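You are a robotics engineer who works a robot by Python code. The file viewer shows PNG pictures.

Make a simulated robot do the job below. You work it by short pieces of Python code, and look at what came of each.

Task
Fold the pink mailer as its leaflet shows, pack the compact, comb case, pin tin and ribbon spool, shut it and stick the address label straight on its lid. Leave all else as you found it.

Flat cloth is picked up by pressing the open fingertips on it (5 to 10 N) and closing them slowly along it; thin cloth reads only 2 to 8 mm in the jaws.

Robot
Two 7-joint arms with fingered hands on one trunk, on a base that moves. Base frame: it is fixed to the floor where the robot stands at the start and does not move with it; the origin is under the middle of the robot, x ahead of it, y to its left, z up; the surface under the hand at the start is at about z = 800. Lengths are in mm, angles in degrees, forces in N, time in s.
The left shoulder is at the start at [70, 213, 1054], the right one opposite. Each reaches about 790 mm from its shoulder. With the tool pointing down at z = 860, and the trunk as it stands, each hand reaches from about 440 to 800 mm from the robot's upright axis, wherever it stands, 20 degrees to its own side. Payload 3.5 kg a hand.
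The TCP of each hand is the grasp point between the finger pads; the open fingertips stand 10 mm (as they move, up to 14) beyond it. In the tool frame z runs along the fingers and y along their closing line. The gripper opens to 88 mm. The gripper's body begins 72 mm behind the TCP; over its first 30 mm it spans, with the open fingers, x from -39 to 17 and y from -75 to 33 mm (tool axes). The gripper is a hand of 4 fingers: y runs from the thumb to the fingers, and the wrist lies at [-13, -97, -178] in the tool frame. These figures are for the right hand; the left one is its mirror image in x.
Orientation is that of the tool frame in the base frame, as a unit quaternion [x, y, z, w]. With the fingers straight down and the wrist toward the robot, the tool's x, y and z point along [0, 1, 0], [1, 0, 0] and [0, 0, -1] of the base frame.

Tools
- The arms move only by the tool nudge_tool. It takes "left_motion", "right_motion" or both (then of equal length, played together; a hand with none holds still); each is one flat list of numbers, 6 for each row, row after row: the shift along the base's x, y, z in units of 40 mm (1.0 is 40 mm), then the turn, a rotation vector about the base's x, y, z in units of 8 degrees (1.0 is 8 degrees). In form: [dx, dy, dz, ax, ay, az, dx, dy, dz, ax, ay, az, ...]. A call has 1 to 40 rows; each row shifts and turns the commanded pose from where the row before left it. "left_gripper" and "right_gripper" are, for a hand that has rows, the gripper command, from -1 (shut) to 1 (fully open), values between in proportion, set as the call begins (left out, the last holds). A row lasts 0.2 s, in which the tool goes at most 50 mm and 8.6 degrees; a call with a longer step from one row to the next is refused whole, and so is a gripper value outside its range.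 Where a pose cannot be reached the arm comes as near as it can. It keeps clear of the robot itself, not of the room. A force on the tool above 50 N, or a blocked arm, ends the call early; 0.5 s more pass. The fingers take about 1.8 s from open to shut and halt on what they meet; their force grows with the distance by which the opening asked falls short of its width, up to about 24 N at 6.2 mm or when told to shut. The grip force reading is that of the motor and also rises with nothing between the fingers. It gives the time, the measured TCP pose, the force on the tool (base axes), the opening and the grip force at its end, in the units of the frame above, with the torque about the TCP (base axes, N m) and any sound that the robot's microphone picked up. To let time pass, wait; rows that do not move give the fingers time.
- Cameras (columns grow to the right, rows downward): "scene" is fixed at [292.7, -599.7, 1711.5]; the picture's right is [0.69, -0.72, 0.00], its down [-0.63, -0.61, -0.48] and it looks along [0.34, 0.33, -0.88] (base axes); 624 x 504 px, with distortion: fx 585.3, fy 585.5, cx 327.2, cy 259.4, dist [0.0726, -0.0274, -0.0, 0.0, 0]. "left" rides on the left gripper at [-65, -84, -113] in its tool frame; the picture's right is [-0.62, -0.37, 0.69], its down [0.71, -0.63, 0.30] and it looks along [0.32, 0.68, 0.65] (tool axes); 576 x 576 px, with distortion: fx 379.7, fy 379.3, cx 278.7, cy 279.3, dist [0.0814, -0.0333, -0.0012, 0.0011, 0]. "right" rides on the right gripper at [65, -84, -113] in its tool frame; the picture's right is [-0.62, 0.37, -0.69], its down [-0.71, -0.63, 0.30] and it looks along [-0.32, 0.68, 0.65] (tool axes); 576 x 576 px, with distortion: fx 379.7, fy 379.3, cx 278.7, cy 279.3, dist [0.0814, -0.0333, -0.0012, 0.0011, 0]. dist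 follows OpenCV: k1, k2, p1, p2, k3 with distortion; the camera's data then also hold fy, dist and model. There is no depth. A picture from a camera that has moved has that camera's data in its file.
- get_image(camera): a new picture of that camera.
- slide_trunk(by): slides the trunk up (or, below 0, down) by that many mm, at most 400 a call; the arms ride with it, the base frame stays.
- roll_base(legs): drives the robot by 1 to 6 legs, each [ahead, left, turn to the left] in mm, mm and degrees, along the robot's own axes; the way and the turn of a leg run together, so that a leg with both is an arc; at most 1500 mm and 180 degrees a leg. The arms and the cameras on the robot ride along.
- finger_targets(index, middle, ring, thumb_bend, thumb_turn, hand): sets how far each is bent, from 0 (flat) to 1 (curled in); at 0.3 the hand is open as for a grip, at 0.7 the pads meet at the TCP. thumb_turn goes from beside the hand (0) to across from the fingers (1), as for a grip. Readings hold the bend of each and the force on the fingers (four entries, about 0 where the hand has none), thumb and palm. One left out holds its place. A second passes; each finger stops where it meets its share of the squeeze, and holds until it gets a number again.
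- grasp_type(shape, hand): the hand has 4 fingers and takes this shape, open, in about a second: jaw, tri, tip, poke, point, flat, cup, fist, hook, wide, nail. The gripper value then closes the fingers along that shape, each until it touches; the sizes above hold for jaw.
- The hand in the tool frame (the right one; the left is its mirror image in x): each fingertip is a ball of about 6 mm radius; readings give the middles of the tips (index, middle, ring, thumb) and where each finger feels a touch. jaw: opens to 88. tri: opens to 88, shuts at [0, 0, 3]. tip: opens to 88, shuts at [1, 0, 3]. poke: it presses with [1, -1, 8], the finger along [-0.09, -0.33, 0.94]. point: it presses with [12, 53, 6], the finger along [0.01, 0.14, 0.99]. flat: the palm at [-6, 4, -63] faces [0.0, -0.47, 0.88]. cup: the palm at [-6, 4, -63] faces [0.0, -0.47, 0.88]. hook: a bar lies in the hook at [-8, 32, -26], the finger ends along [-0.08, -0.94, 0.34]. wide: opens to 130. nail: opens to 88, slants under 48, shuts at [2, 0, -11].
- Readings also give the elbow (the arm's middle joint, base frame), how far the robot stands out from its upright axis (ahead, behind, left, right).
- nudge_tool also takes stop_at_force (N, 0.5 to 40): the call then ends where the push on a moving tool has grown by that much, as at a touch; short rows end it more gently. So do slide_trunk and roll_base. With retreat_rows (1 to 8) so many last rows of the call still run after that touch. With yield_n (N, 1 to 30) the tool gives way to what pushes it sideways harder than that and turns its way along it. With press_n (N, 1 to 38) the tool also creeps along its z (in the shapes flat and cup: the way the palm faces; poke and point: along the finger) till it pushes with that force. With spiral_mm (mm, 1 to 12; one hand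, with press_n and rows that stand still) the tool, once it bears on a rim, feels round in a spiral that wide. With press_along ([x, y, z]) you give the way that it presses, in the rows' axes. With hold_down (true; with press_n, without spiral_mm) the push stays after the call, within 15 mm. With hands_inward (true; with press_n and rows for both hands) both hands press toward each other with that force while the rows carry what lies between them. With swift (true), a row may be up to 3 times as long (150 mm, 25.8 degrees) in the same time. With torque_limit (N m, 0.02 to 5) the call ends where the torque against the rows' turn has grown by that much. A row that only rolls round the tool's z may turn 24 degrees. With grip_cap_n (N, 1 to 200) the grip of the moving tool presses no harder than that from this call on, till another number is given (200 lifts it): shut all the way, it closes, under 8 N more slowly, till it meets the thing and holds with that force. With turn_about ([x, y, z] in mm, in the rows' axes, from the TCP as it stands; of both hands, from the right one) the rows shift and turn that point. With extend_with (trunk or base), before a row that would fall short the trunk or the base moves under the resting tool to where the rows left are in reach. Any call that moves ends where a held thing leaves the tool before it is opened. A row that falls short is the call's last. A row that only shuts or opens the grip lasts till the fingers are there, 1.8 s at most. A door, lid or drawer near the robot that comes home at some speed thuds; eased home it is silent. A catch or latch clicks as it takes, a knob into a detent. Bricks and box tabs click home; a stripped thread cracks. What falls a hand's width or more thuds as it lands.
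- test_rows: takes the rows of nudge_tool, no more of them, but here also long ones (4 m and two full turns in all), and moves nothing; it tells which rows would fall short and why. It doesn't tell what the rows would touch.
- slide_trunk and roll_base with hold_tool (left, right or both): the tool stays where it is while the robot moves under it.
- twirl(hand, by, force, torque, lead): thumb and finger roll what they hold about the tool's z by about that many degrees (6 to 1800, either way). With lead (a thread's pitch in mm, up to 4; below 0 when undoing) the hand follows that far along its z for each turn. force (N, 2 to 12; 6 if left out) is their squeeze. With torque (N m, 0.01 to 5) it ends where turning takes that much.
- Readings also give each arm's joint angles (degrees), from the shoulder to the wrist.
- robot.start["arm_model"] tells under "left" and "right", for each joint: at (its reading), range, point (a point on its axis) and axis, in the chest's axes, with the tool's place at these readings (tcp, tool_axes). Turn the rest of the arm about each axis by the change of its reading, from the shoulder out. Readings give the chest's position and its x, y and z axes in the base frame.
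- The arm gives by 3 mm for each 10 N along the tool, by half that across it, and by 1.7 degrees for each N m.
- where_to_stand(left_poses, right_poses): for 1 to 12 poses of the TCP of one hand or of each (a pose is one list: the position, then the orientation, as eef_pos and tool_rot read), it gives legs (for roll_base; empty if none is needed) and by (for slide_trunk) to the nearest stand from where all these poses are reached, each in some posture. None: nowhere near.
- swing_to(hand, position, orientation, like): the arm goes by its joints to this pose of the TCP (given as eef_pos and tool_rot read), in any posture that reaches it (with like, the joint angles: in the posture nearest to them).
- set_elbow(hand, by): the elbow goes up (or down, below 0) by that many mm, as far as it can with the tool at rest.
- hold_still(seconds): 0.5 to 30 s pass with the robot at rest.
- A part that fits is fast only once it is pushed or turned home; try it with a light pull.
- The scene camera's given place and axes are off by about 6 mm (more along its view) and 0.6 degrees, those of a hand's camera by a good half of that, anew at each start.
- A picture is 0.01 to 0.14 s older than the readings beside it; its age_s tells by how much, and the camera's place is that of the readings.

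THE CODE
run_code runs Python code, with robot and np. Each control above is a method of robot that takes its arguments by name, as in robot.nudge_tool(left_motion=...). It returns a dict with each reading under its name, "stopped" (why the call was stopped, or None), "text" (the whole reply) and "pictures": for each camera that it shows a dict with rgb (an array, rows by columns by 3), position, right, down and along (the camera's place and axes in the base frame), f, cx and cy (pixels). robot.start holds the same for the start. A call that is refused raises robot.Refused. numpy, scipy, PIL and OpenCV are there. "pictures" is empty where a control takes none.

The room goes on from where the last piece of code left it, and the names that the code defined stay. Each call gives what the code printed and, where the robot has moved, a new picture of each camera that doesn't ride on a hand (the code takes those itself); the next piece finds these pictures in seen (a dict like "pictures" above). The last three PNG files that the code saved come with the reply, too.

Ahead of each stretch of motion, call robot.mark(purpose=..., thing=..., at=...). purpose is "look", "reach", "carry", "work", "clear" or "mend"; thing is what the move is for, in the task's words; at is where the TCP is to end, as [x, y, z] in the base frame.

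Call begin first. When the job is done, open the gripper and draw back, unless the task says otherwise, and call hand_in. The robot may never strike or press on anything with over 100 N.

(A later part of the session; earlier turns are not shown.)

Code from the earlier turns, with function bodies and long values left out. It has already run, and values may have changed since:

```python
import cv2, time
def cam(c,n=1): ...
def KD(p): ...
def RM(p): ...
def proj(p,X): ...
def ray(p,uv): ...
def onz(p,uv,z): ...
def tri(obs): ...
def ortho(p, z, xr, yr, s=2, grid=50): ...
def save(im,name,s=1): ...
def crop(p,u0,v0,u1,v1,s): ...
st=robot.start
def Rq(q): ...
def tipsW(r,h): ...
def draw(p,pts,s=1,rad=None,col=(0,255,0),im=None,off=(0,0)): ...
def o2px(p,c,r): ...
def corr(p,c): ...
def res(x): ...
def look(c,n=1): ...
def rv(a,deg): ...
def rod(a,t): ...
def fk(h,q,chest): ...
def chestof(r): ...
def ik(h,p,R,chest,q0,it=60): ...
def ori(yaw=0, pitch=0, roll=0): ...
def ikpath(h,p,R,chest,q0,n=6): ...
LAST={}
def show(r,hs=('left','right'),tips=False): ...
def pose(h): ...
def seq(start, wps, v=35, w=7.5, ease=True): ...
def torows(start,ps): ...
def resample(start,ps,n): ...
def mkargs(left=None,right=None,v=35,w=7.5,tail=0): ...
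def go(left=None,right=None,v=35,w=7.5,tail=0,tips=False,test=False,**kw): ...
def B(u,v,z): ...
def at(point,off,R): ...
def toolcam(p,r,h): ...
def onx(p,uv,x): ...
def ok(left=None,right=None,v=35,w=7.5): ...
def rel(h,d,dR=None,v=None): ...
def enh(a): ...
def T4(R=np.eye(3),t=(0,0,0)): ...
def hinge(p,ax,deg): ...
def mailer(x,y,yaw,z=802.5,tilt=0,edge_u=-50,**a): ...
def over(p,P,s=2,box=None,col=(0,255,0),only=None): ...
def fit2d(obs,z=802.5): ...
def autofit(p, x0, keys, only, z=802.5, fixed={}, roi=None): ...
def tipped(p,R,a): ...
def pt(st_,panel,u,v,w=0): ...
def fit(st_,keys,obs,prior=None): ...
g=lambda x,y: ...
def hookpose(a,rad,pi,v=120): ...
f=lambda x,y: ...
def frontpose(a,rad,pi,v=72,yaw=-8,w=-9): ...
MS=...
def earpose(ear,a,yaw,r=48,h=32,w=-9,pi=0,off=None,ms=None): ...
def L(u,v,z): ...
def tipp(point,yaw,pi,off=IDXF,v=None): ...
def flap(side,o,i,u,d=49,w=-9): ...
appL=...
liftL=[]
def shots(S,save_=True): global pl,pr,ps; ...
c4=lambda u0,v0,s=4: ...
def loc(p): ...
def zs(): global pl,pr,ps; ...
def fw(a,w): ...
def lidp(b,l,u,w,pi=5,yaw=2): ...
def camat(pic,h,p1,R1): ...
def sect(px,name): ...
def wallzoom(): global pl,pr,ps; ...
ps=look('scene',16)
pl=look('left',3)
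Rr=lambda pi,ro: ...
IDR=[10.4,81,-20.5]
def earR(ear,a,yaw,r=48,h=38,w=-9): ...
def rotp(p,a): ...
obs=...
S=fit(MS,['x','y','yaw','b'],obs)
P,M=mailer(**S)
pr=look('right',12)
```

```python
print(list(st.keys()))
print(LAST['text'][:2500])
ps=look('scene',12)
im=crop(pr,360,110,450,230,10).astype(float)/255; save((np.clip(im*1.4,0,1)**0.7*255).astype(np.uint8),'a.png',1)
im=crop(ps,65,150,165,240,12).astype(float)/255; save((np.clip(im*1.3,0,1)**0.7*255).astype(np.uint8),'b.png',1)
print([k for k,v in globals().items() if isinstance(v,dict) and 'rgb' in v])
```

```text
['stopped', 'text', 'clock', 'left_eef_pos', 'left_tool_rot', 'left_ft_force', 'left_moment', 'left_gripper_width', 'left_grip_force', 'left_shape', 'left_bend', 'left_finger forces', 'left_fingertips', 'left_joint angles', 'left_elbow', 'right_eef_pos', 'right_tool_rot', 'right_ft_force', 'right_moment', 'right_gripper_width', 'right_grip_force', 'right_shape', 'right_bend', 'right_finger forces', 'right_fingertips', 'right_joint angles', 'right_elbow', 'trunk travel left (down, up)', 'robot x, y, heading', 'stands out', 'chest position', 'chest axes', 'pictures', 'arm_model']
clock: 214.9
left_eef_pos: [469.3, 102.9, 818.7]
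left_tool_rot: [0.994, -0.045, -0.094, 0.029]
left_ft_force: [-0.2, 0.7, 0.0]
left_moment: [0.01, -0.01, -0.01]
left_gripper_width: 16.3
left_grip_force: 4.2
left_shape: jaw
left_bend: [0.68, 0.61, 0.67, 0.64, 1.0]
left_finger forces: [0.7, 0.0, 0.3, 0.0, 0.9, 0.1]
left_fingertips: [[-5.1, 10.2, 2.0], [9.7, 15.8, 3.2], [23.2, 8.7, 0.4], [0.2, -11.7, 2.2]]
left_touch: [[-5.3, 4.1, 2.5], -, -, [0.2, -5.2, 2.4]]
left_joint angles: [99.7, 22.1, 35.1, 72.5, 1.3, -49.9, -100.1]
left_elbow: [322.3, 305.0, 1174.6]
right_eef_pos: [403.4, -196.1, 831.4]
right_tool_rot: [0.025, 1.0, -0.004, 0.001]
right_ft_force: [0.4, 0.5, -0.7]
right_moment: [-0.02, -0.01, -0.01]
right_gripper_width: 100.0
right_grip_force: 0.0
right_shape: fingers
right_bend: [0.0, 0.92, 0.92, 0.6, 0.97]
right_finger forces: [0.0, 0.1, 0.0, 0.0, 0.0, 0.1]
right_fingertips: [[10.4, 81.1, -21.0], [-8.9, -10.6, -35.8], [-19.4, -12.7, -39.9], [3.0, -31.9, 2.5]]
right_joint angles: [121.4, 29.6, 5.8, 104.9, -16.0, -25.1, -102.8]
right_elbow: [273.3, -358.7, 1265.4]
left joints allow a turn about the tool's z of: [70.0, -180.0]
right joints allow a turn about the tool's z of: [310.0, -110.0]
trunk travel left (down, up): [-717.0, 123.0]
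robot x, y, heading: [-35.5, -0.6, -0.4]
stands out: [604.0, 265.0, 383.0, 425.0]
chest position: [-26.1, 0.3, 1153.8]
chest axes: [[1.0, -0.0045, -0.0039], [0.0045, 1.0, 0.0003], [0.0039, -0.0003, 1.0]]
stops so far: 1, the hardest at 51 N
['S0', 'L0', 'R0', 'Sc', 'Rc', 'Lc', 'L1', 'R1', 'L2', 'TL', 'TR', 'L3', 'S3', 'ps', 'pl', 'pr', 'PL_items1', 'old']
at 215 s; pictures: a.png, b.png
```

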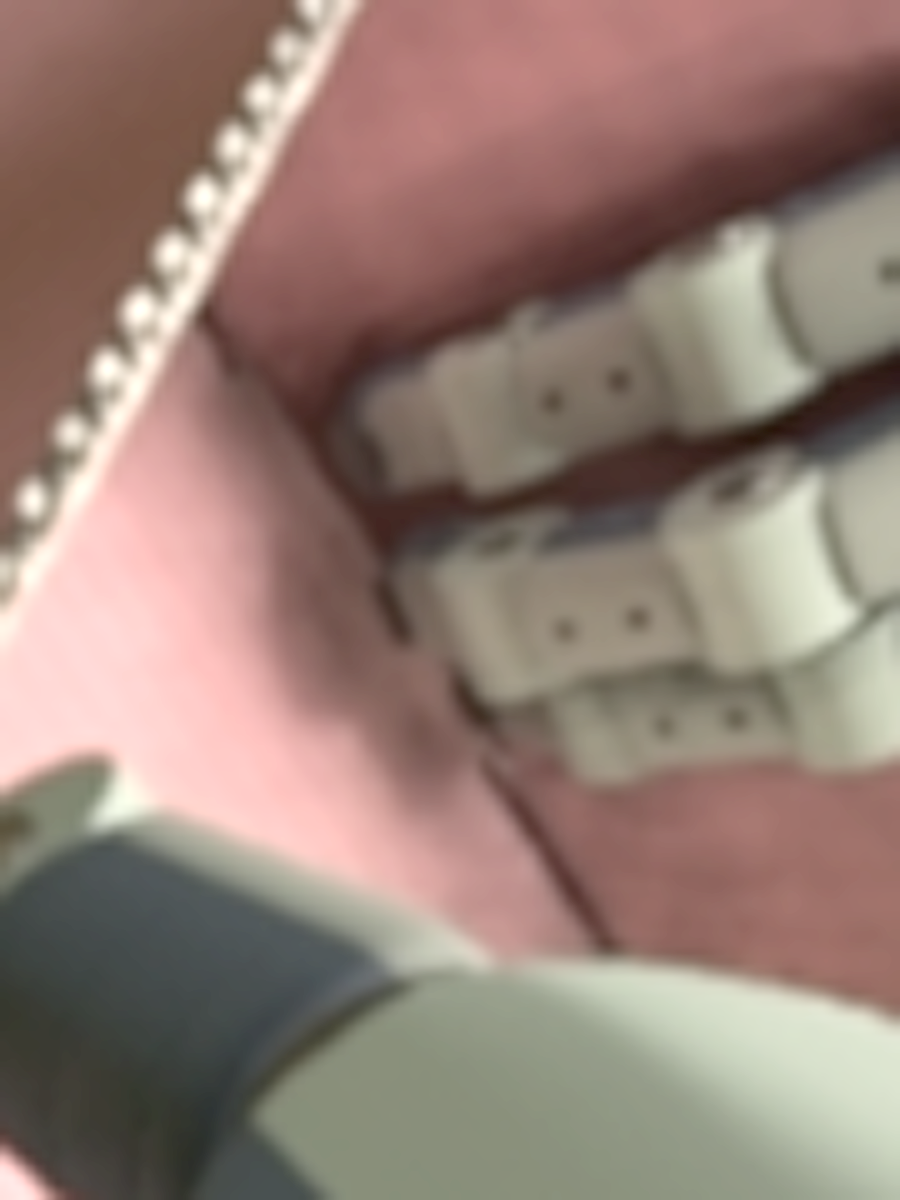

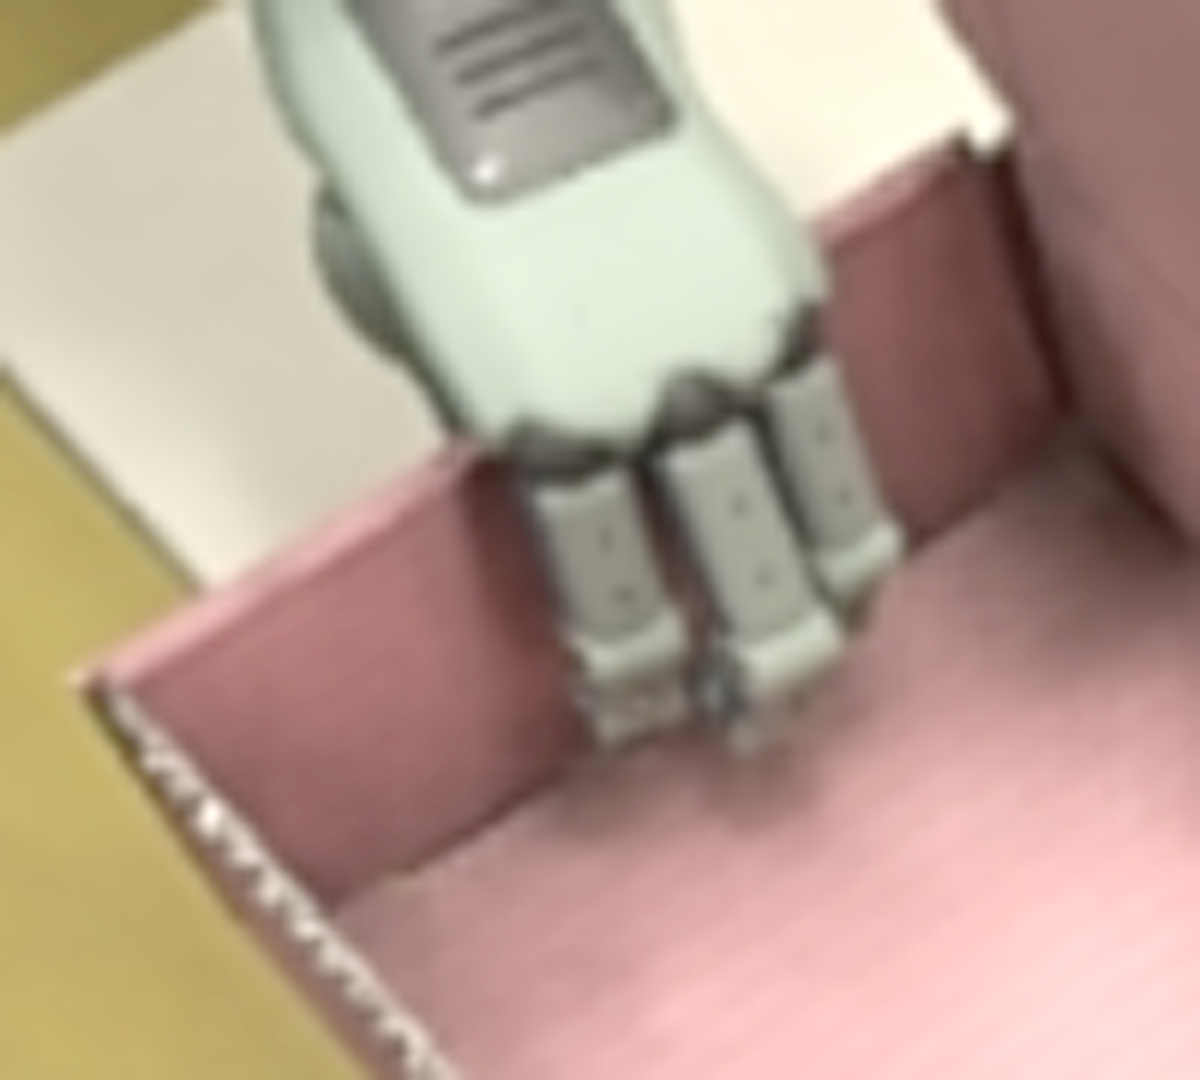

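```python
robot.mark(purpose='work',thing='pink mailer: press the left wall home and hold the box',at=[469,103,811])
r=robot.nudge_tool(left_motion=[0.0]*6*6,press_n=26,press_along=[0,0,-1],hold_down=True); show(r,('left',),tips=True)
print(r['text'][-600:])
pr=look('right',10); ps=look('scene',6)
im=crop(pr,340,30,540,240,6).astype(float)/255; save((np.clip(im*1.3,0,1)**0.7*255).astype(np.uint8),'a.png',1)
P,M=mailer(**MS); save(over(ps,P,4,(30,40,350,380)),'b.png',1)
```

```text
t 216.4 stopped: None
left [468.7 100.  810. ] yaw/pitch/roll [-96.2   4.9  -9.5] F [-5.1, 2.0, 25.4] M [-0.2, -0.34, -0.06] w 17.7 ff [0.1, 10.5, 12.2, 0.1, 5.0, 0.1] q [  98.   22.   35.   70.   -0.  -50. -101.]
   bend [0.7, 0.64, 0.7, 0.63, 1.0] tips [[-4.8, 9.5, 1.7], [9.4, 14.5, 1.0], [23.0, 7.2, -0.6], [0.4, -13.4, 1.6]] 
   W [[462.8, 91.0, 809.9], [476.4, 84.6, 808.7], [490.7, 90.5, 807.4], [470.1, 113.1, 807.2]]
   left_mean force : [-2.55, 0.62, 15.34]
   left_still pressing with : 26
   left_touch : [None, [11.7, 12.0, 7.1], [26.1, 5.0, 4.2], [1.2, -9.1, 3.3]]
   right_mean force : [-0.01, 0.02, 0.2]
   left joints allow a turn about the tool's z of : [50.0, -180.0]
   stops so far : 1, the hardest at 51 N
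r forces: [0.3, 0.1, 0.0, 0.0, 0.0, 0.1]
right_fingertips: [[10.4, 81.1, -21.0], [-8.9, -10.6, -35.8], [-19.4, -12.7, -39.9], [3.0, -31.9, 2.5]]
right_joint angles: [121.0, 29.5, 6.1, 104.2, -16.1, -25.5, -102.6]
right_elbow: [273.8, -355.6, 1263.5]
left joints allow a turn about the tool's z of: [50.0, -180.0]
trunk travel left (down, up): [-717.0, 123.0]
robot x, y, heading: [-35.5, -0.5, -0.4]
stands out: [601.0, 265.0, 380.0, 425.0]
chest position: [-30.7, -1.4, 1154.1]
chest axes: [[1.0, -0.0045, 0.0004], [0.0045, 1.0, 0.0007], [-0.0004, -0.0007, 1.0]]
stops so far: 1, the hardest at 51 N
at 216 s; pictures: scene, a.png, b.png
```

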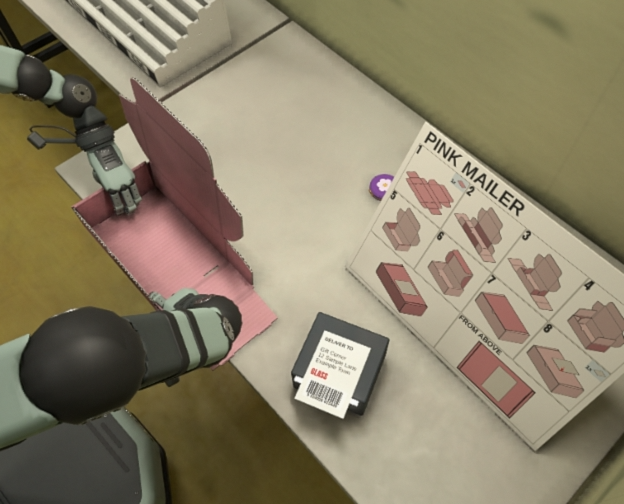

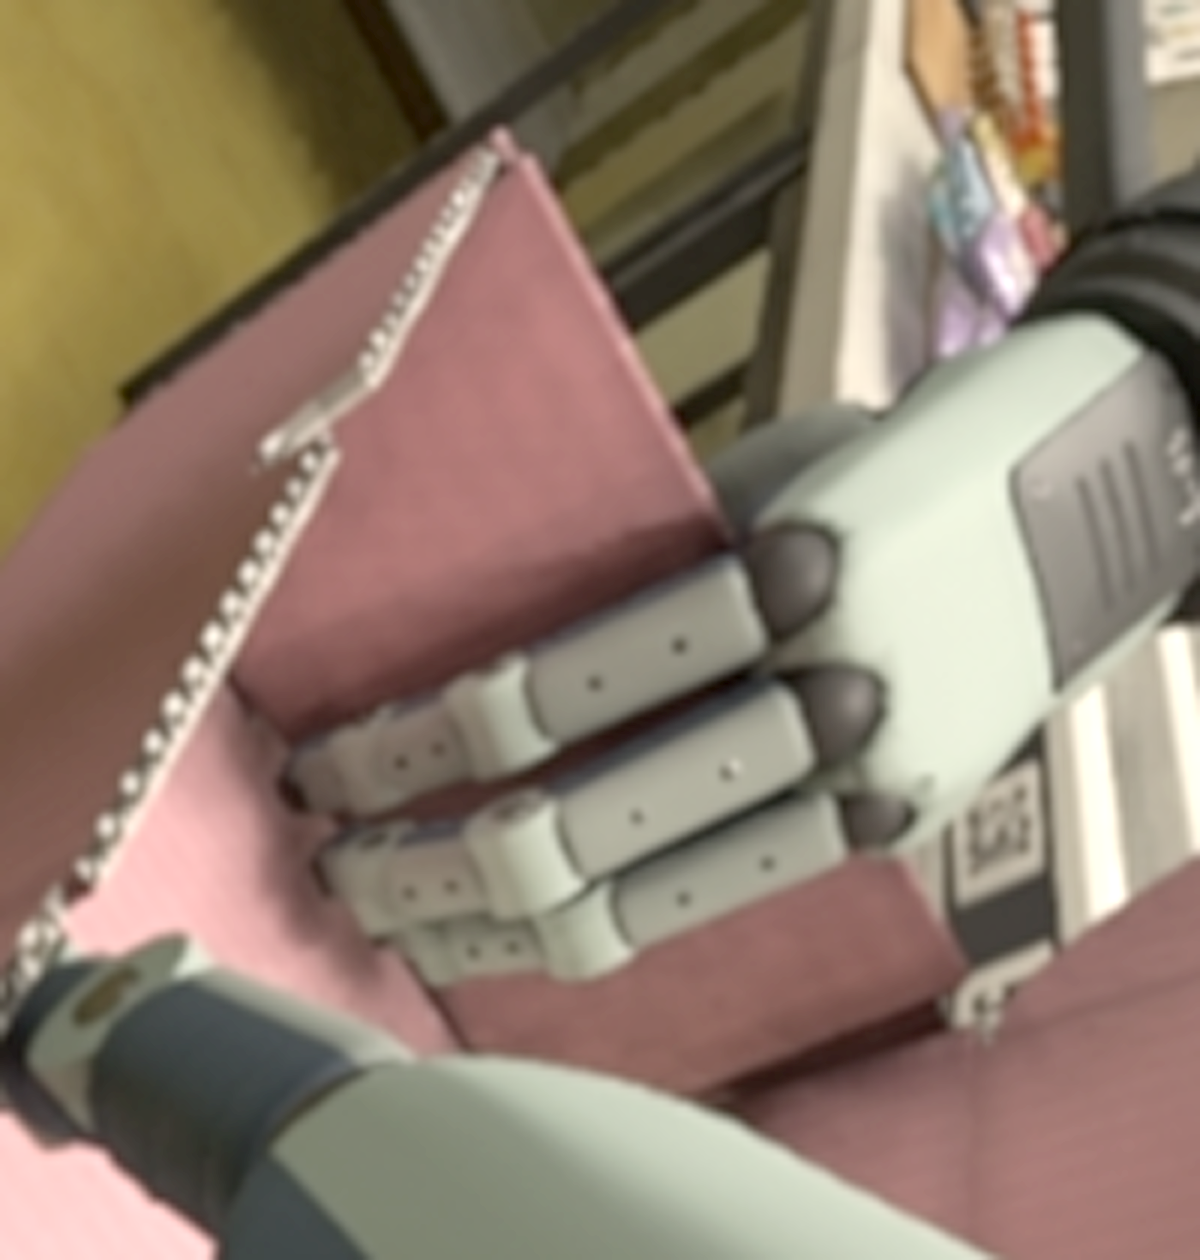

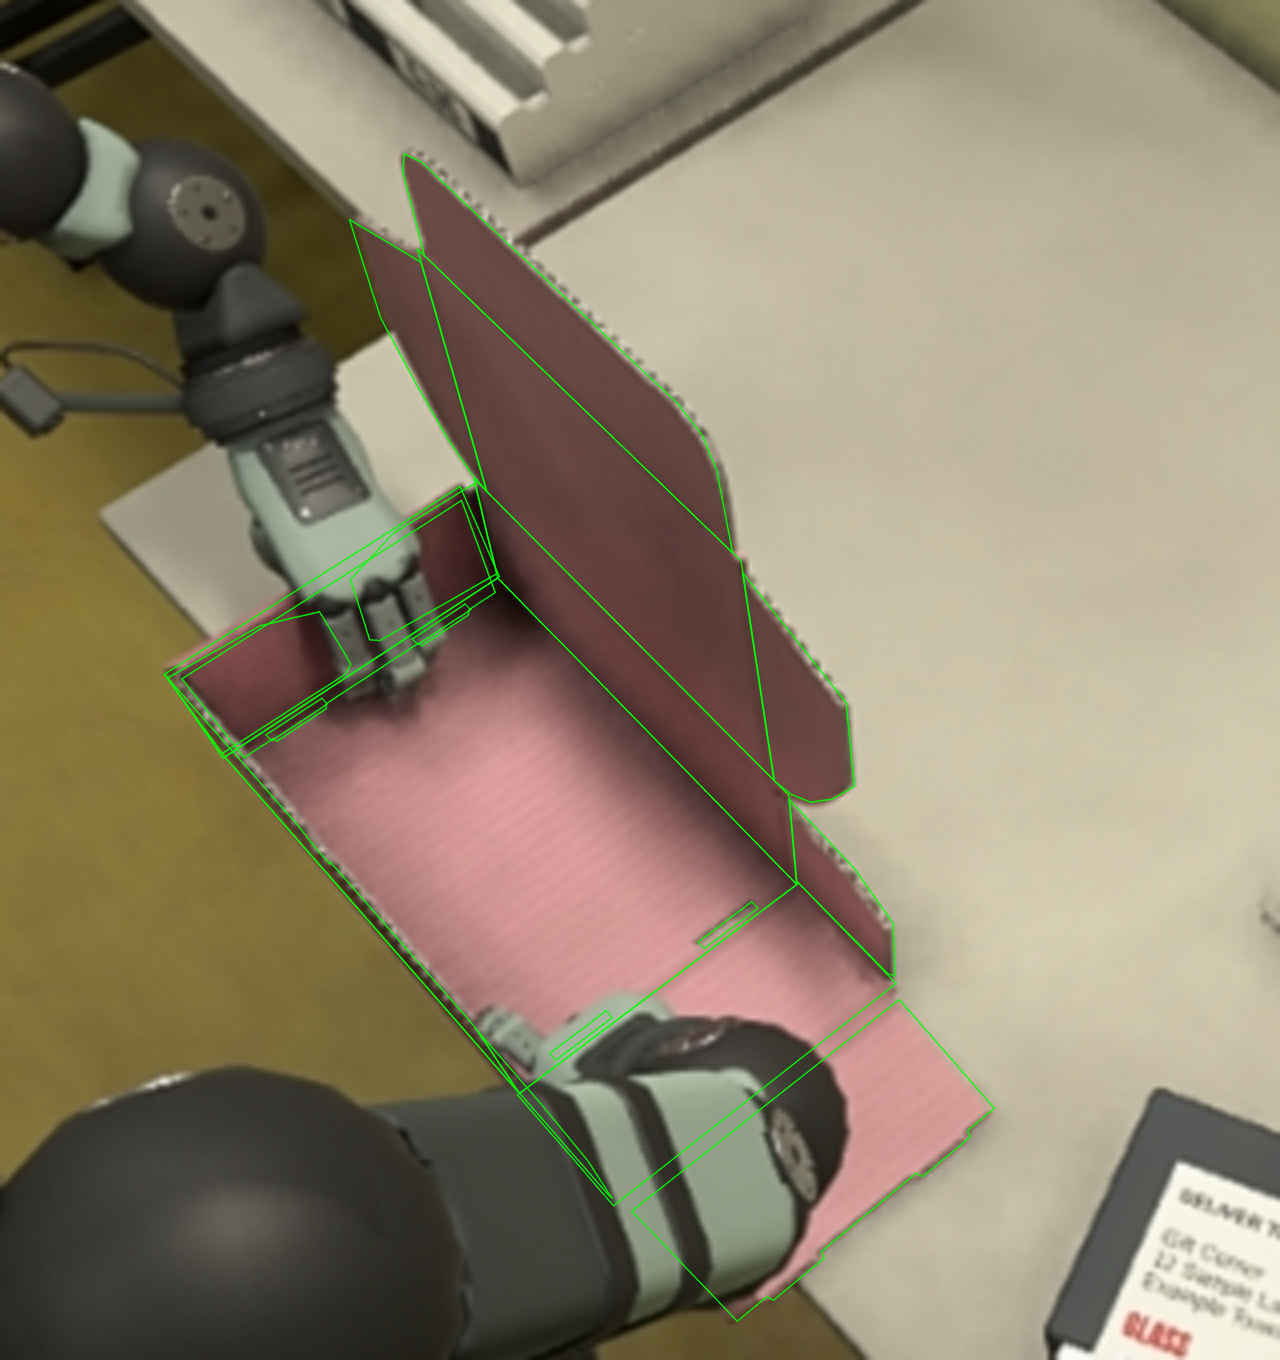

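```python
MS.update(b=82.3,lid=2)
wp=[tipp(L(-55,-122,882),87,0,IDR),tipp(L(10,-162,888),86,0,IDR),tipp(L(80,-167,886),85,0,IDR),tipp(L(99,-167,872),84,0,IDR),earR('beR',0,84,w=-17)+(20,)]
sw=[earR('beR',a,84+a*0.03)+(16,) for a in (0,15,30,45,60,75,90,104,117)]
for w_ in wp+sw: print(w_[0].round(1), loc(w_[0]+w_[1]@np.array(IDR)))
print(ok(right=wp+sw))
```

```text
[ 413.6 -210.9  861.5] [[ -55.  -122.    79.5]]
[ 474.9 -254.4  867.5] [[  10.  -162.    85.5]]
[ 543.2 -263.3  865.5] [[  80.  -167.    83.5]]
[ 560.7 -264.4  851.5] [[  99.  -167.    69.5]]
[ 558.  -258.2  817.4] [[  95.9 -161.    35.4]]
[ 550.1 -257.8  818.5] [[  88.  -161.    36.5]]
[ 538.3 -257.8  820.1] [[  75.7 -161.7   38.1]]
[ 527.  -254.6  821.8] [[  63.5 -159.2   39.8]]
[ 516.9 -248.4  823.3] [[  52.5 -153.6   41.3]]
[ 508.7 -239.6  824.5] [[  43.2 -145.3   42.5]]
[ 503.1 -228.7  825.4] [[  36.4 -134.9   43.4]]
[ 500.5 -216.6  826. ] [[  32.5 -123.    44. ]]
[ 501.  -204.9  826.1] [[  31.7 -111.4   44.1]]
[ 503.9 -194.3  825.8] [[  33.5 -100.7   43.8]]
True
at 216 s; pictures: scene
```

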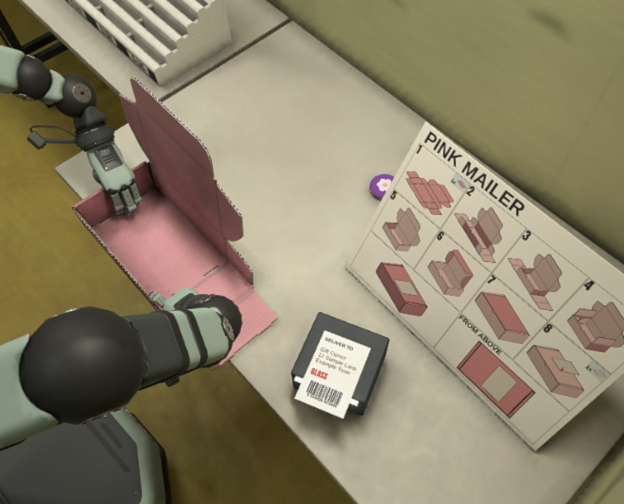

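```python
robot.mark(purpose='reach',thing='pink mailer: back right ear',at=wp[-1][0].round().tolist())
r=go(right=wp,v=35)
if r['stopped'] is None and abs(r['right_ft_force'][2])<4:
    robot.mark(purpose='work',thing='pink mailer: fold back right ear in',at=sw[-1][0].round().tolist())
    r=go(right=sw,tail=1)
S=dict(MS); S.update(beR=117); shots(S)
```

```text
t 218.7 stopped: None
left [469.1 100.1 809.9] yaw/pitch/roll [-96.2   4.9  -9.9] F [-4.8, 1.9, 25.1] M [-0.23, -0.29, -0.09] w 18.1 ff [0.3, 12.3, 9.4, 0.0, 5.6, 0.1] q [  97.   22.   35.   70.   -0.  -51. -101.]
right [ 557.8 -258.   818.9] yaw/pitch/roll [83.7 -0.   0. ] F [0.8, 0.9, 0.3] M [0.01, 0.0, 0.0] w 100.0 ff [0.0, 0.0, 0.0, 0.1, 0.0, 0.1] q [ 93.  27.  24.  45. -20. -58. -91.]
   left_still pressing with : 26
   left_touch : [None, [11.9, 11.9, 7.5], [25.6, 4.6, 4.5], [1.4, -10.2, 3.7]]
   right joints allow a turn about the tool's z of : [170.0, -10.0]
   stops so far : 1, the hardest at 51 N
t 222.0 stopped: None
left [469.2 100.1 809.8] yaw/pitch/roll [-96.2   4.9 -10. ] F [-4.0, 2.1, 25.3] M [-0.21, -0.3, -0.09] w 18.1 ff [0.3, 12.1, 9.6, 0.0, 6.1, 0.2] q [  97.   21.   35.   70.   -0.  -51. -101.]
right [ 505.3 -194.4  824.4] yaw/pitch/roll [87.5  0.2 -0.1] F [-0.9, -1.6, -0.4] M [0.02, -0.04, 0.07] w 101.4 ff [0.9, 0.0, 0.0, 0.0, 0.0, 0.0] q [106.  25.  17.  73. -17. -42. -95.]
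   left_still pressing with : 26
   left_touch : [[-5.1, 2.4, 1.5], [11.6, 11.8, 7.7], [24.8, 4.6, 4.8], [1.1, -10.0, 4.8]]
   right_touch : [[9.4, 88.5, -22.3], None, None, None]
   right joints allow a turn about the tool's z of : [190.0, -150.0]
   stops so far : 1, the hardest at 51 N
at 222 s; pictures: scene, a.png, b.png, c.png
```

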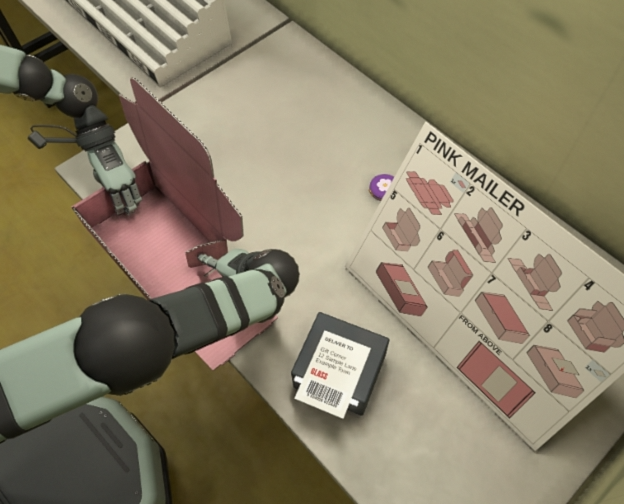

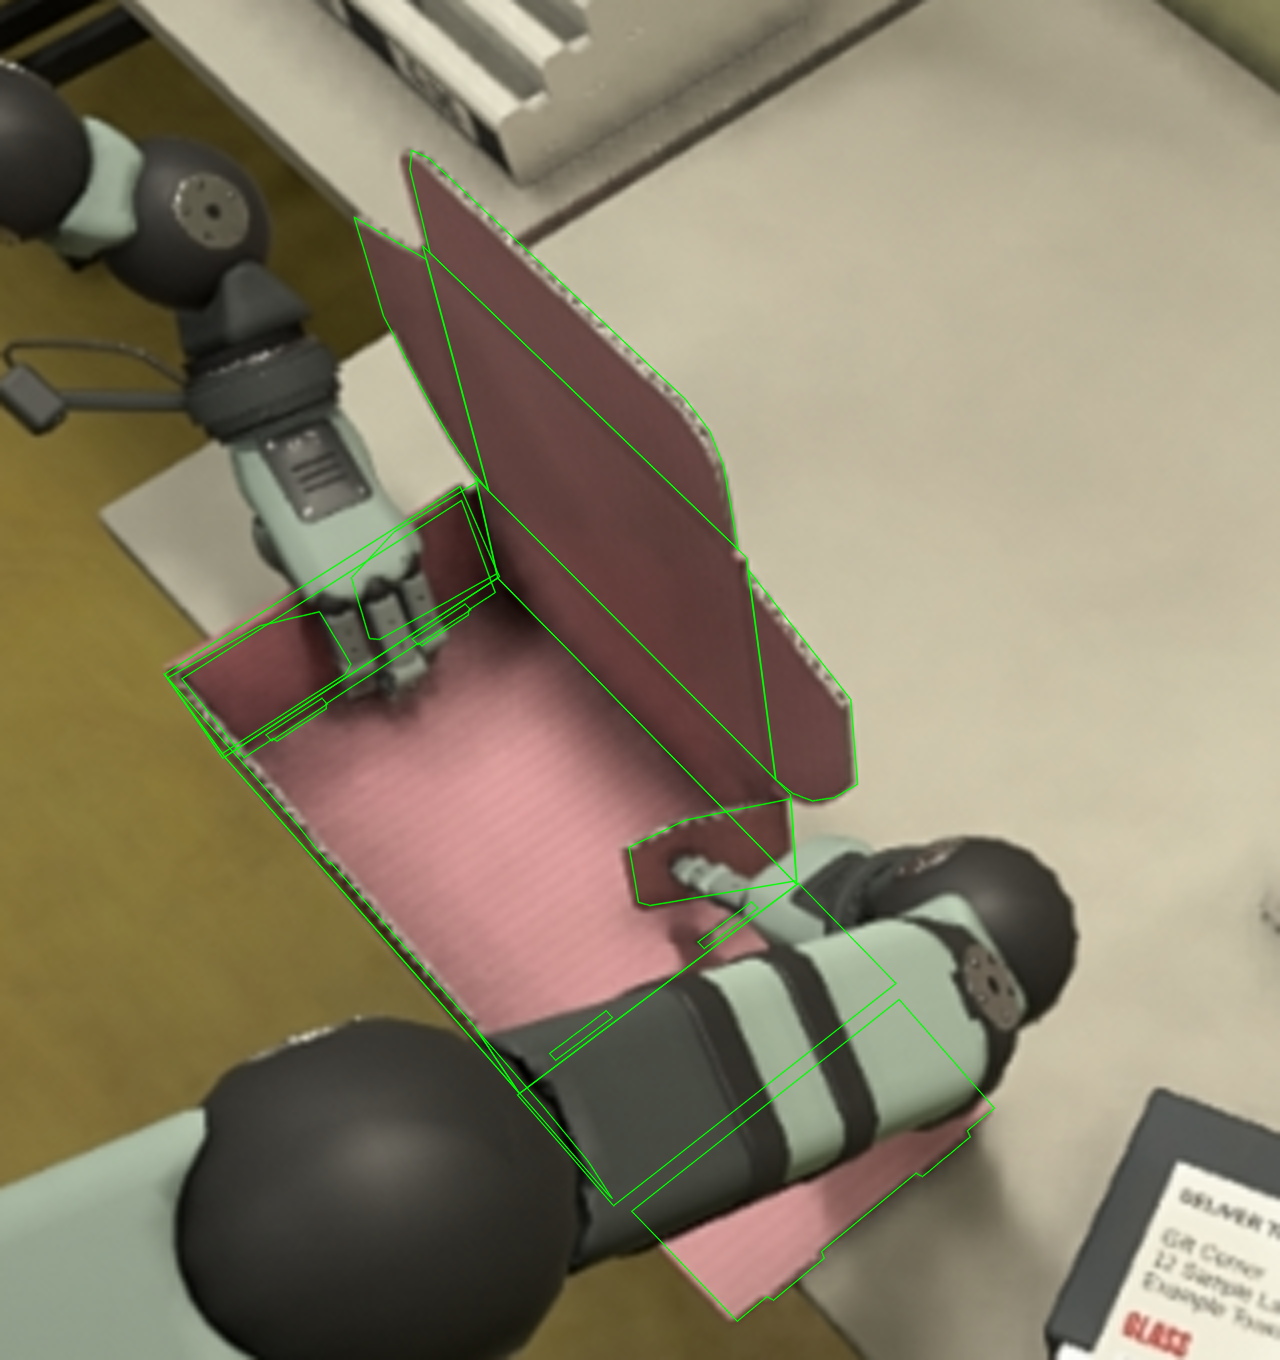

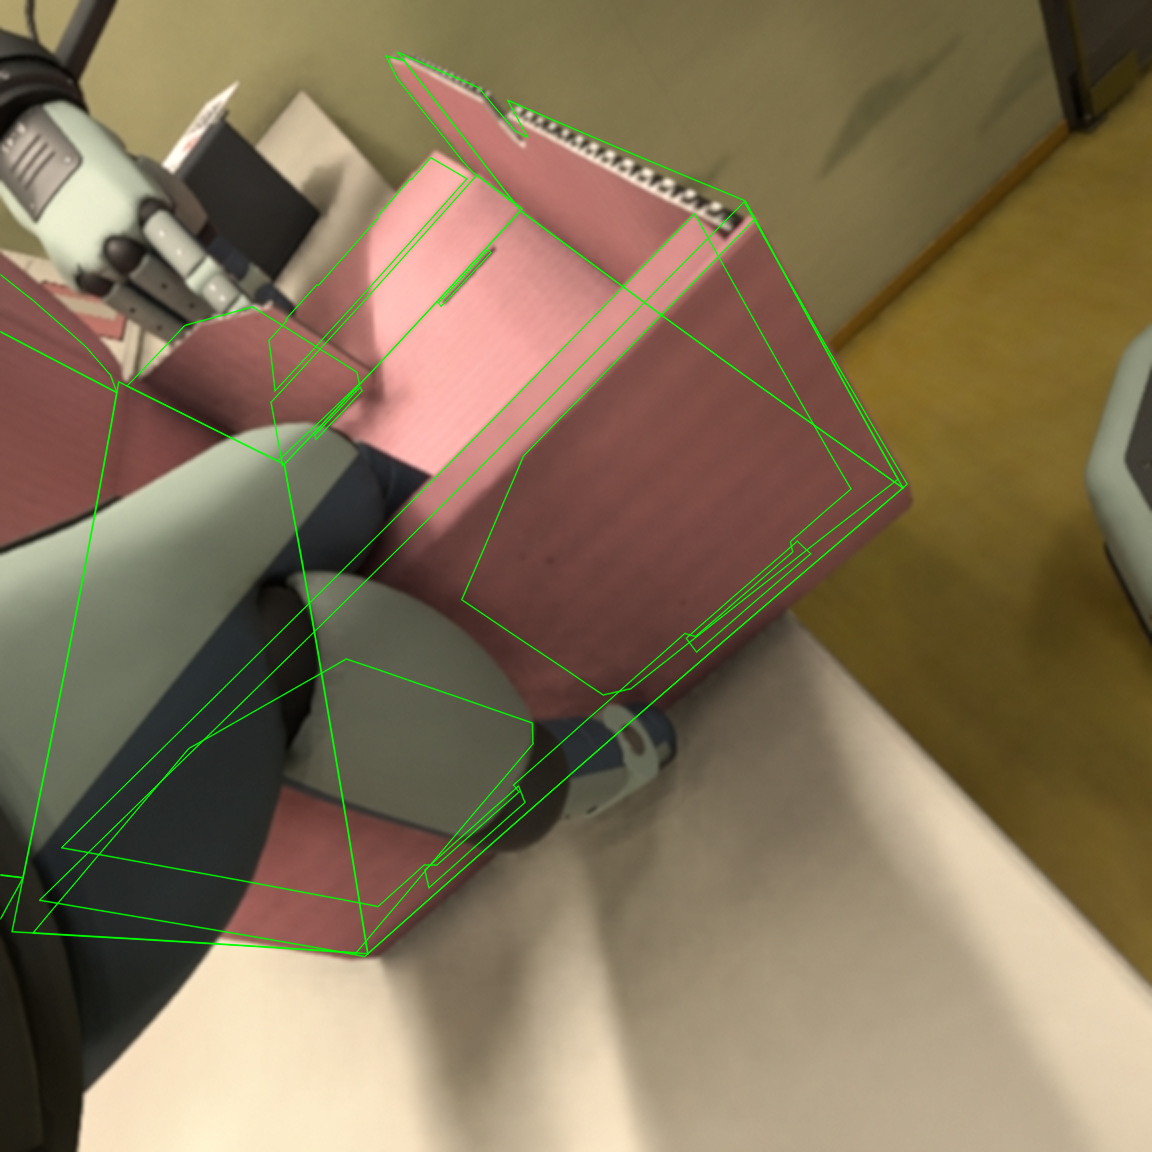

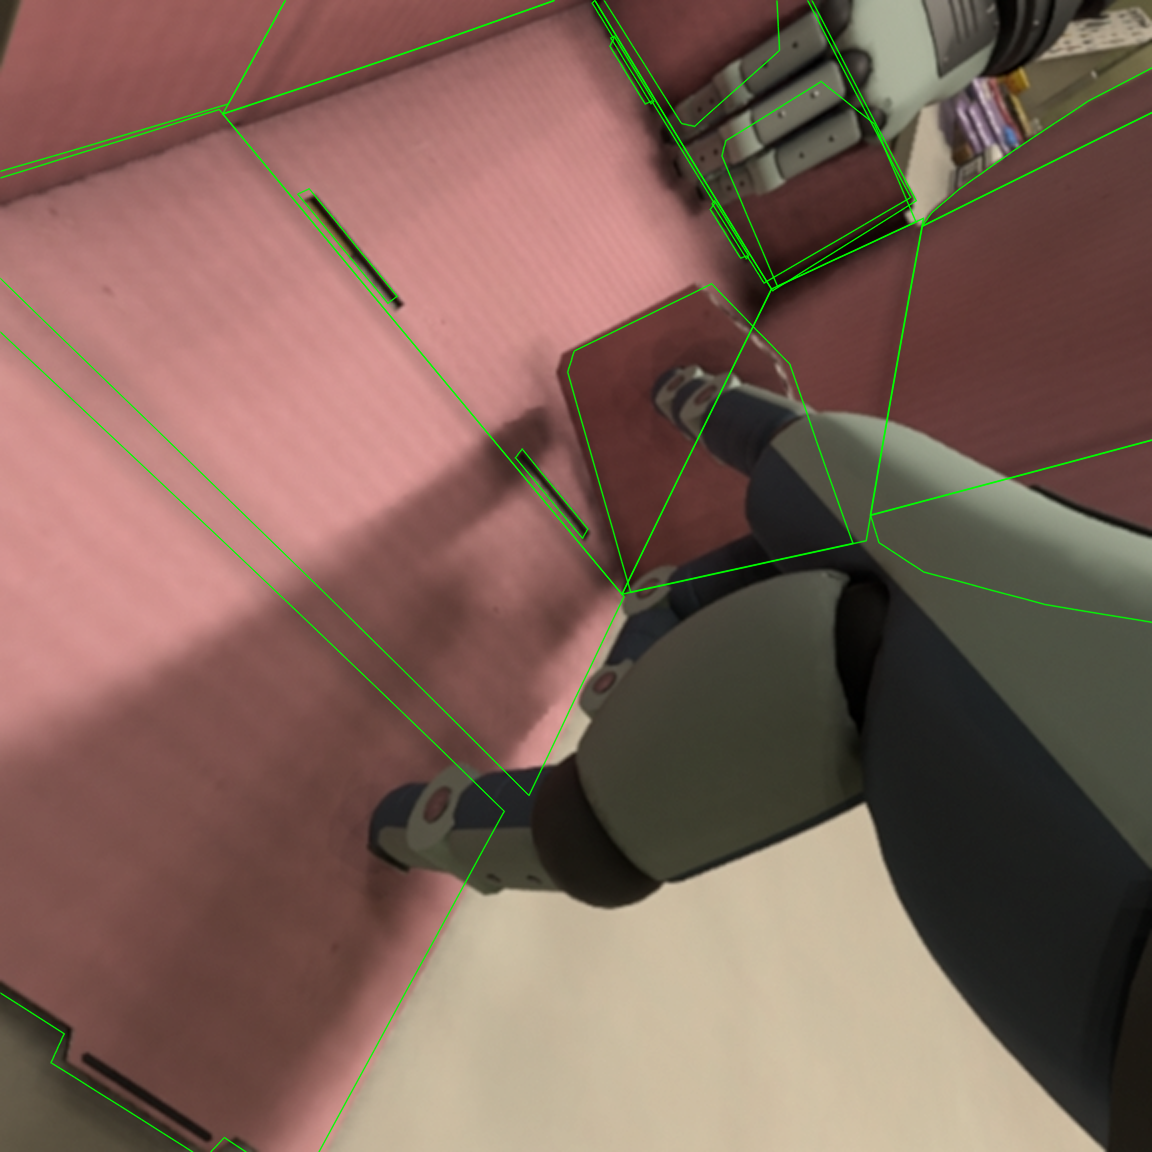

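```python
S=dict(MS); S['beR']=115
S=fit(S,['beR','b'],[('beR',(82,-182,-1.5),pr,g(562,353)),('beR',(124,-182,-1.5),pr,g(697,286)),('beR',(124,-182,0),pl,g(266,303)),('beR',(82,-182,0),pl,g(378,368)),('tuck',(346,78,0),ps,f(412,152))])
pr=look('right',10)
save(crop(pr,130,80,310,290,6),'a.png',1)
save(crop(pr,0,480,160,576,8),'b.png',1)
```

```text
{'x': 469.0, 'y': -10.6, 'yaw': -3.1, 'tilt': 0, 'b': 83.6, 'lid': 2, 'f': 89, 'feL': 92, 'beL': 92, 'oL': 90, 'iL': 180, 'beR': 113.9} res [0.8 0.8 2.4 6.8 4.5]
at 222 s; pictures: a.png, b.png
```

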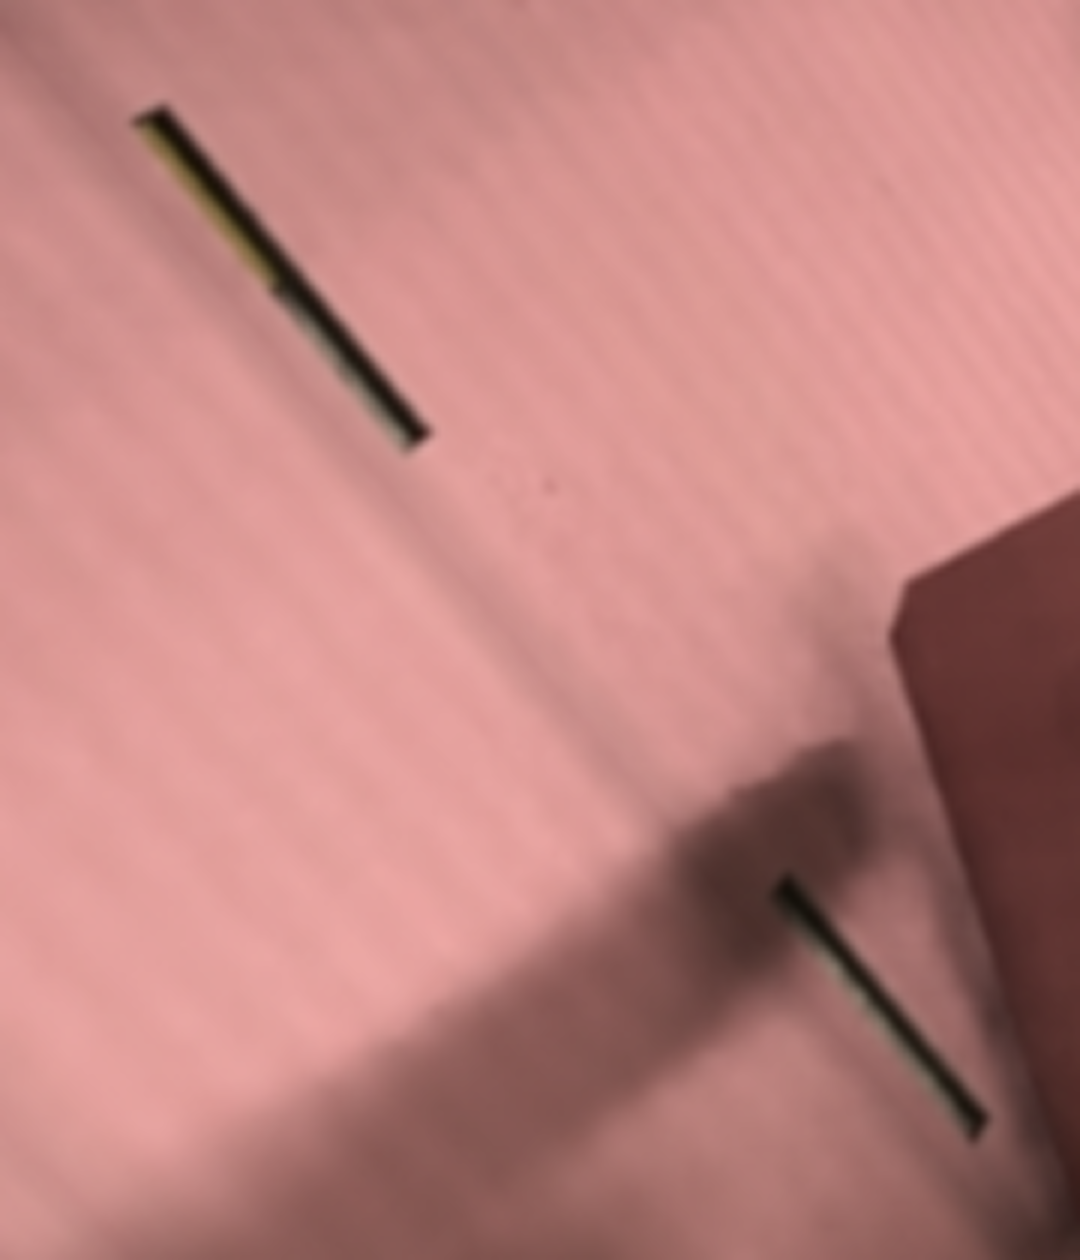

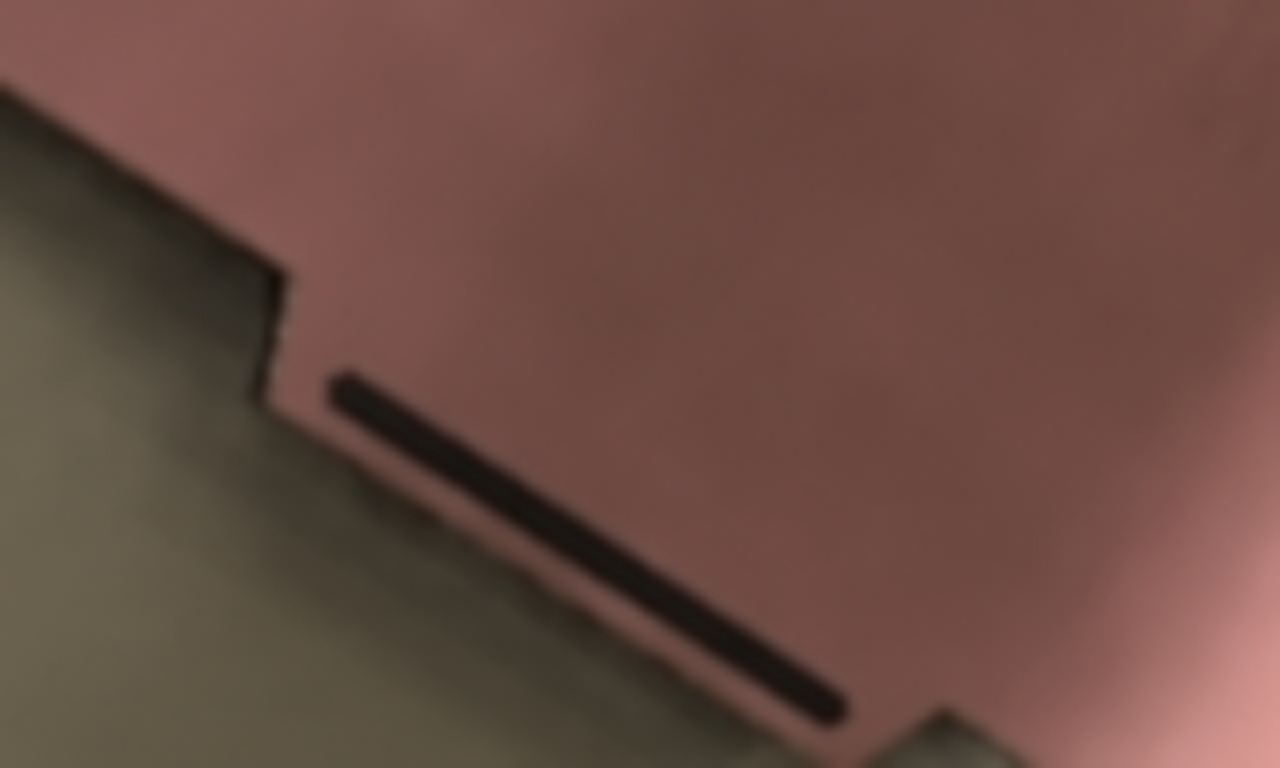

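```python
cb=c4(0,480,8); ca=c4(130,80,6)
for nm,px in [('edge a',cb(5,92)),('tab root',cb(290,272)),('tab tip',cb(265,403)),('bead a',cb(345,390)),('bead b',cb(830,707)),('bead top',cb(600,528)),('bead bot',cb(575,565)),('tab root2',cb(945,708)),('tab tip2',cb(840,775)),
 ('slot1',ca(132,120)),('slot2',ca(165,104)),('slot3',ca(432,432)),('slot4',ca(408,452)),('crease',ca(520,620)),('s5',ca(770,888)),('s6',ca(788,872)),('s7',ca(990,1120)),('s8',ca(975,1142))]:
    print(nm,loc(onz(pr,[px],803.0)))
```

```text
edge a [[  14.3 -255.2    0.5]]
tab root [[  25.4 -255.1    0.5]]
tab tip [[  27.4 -258.1    0.5]]
bead a [[  29.3 -256.8    0.5]]
bead b [[  50.6 -256.9    0.5]]
bead top [[  39.6 -256.3    0.5]]
bead bot [[  39.6 -257.4    0.5]]
tab root2 [[  54.5 -255.3    0.5]]
tab tip2 [[  52.3 -258.3    0.5]]
slot1 [[ -52.1 -111.9    0.5]]
slot2 [[ -52.  -107.6    0.5]]
slot3 [[ -21.9 -107.7    0.5]]
slot4 [[ -21.8 -111.6    0.5]]
crease [[  -6.4 -114.3    0.5]]
s5 [[  24.6 -111.4    0.5]]
s6 [[  25.  -108.1    0.5]]
s7 [[  55.3 -108.3    0.5]]
s8 [[  55.1 -112.     0.5]]
at 222 s; pictures: none, as the robot has not moved
```

```python
pr=look('right',30)
from scipy.ndimage import map_coordinates, gaussian_filter1d
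def prof(p,us,vs,z=803.0):
    G=p['rgb'].astype(float).mean(2); out=[]
    for u in us:
        X=np.array([L(u,v,z) for v in (vs[0],vs[-1])]); X=np.linspace(X[0],X[1],len(vs)); uv=proj(p,X)
        out.append(map_coordinates(G,[uv[:,1],uv[:,0]],order=1,mode='nearest'))
    return np.array(out)
vs=np.arange(-100,-262,-0.25)
A=prof(pr,np.arange(-15,15,1.0),vs); m=np.log(A).mean(0); hp=m-gaussian_filter1d(m,24)
A2=prof(pr,np.arange(28,50,1.0),vs); m2=np.log(A2).mean(0); hp2=m2-gaussian_filter1d(m2,24)
im=np.full((600,1400,3),255,np.uint8)
for k,(h_,c_) in enumerate(((hp,(255,0,0)),(hp2,(0,0,255)))):
    pts=np.c_[(-vs-100)*8.5,300-np.clip(h_*4000,-290,290)].astype(np.int32); cv2.polylines(im,[pts],False,c_,1)
for v in range(100,262,5):
    x=int((v-100)*8.5); cv2.line(im,(x,290),(x,310),(0,0,0),1)
    if v%10==0: cv2.putText(im,str(v),(x-14,590),0,0.45,(0,0,0),1); cv2.line(im,(x,0),(x,570),(200,200,200),1)
save(im,'a.png',1)
B=prof(pr,np.arange(-60,75,0.25),vs); B=np.log(B+1); B=B-cv2.GaussianBlur(B,(0,0),16); save(np.repeat(np.clip(128+B*2500,0,255).astype(np.uint8)[:,:,None],3,2),'b.png',2)
```

```text
code109:19: RuntimeWarning: invalid value encountered in cast
  B=prof(pr,np.arange(-60,75,0.25),vs); B=np.log(B+1); B=B-cv2.GaussianBlur(B,(0,0),16); save(np.repeat(np.clip(128+B*2500,0,255).astype(np.uint8)[:,:,None],3,2),'b.png',2)
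at 222 s; pictures: a.png, b.png
```

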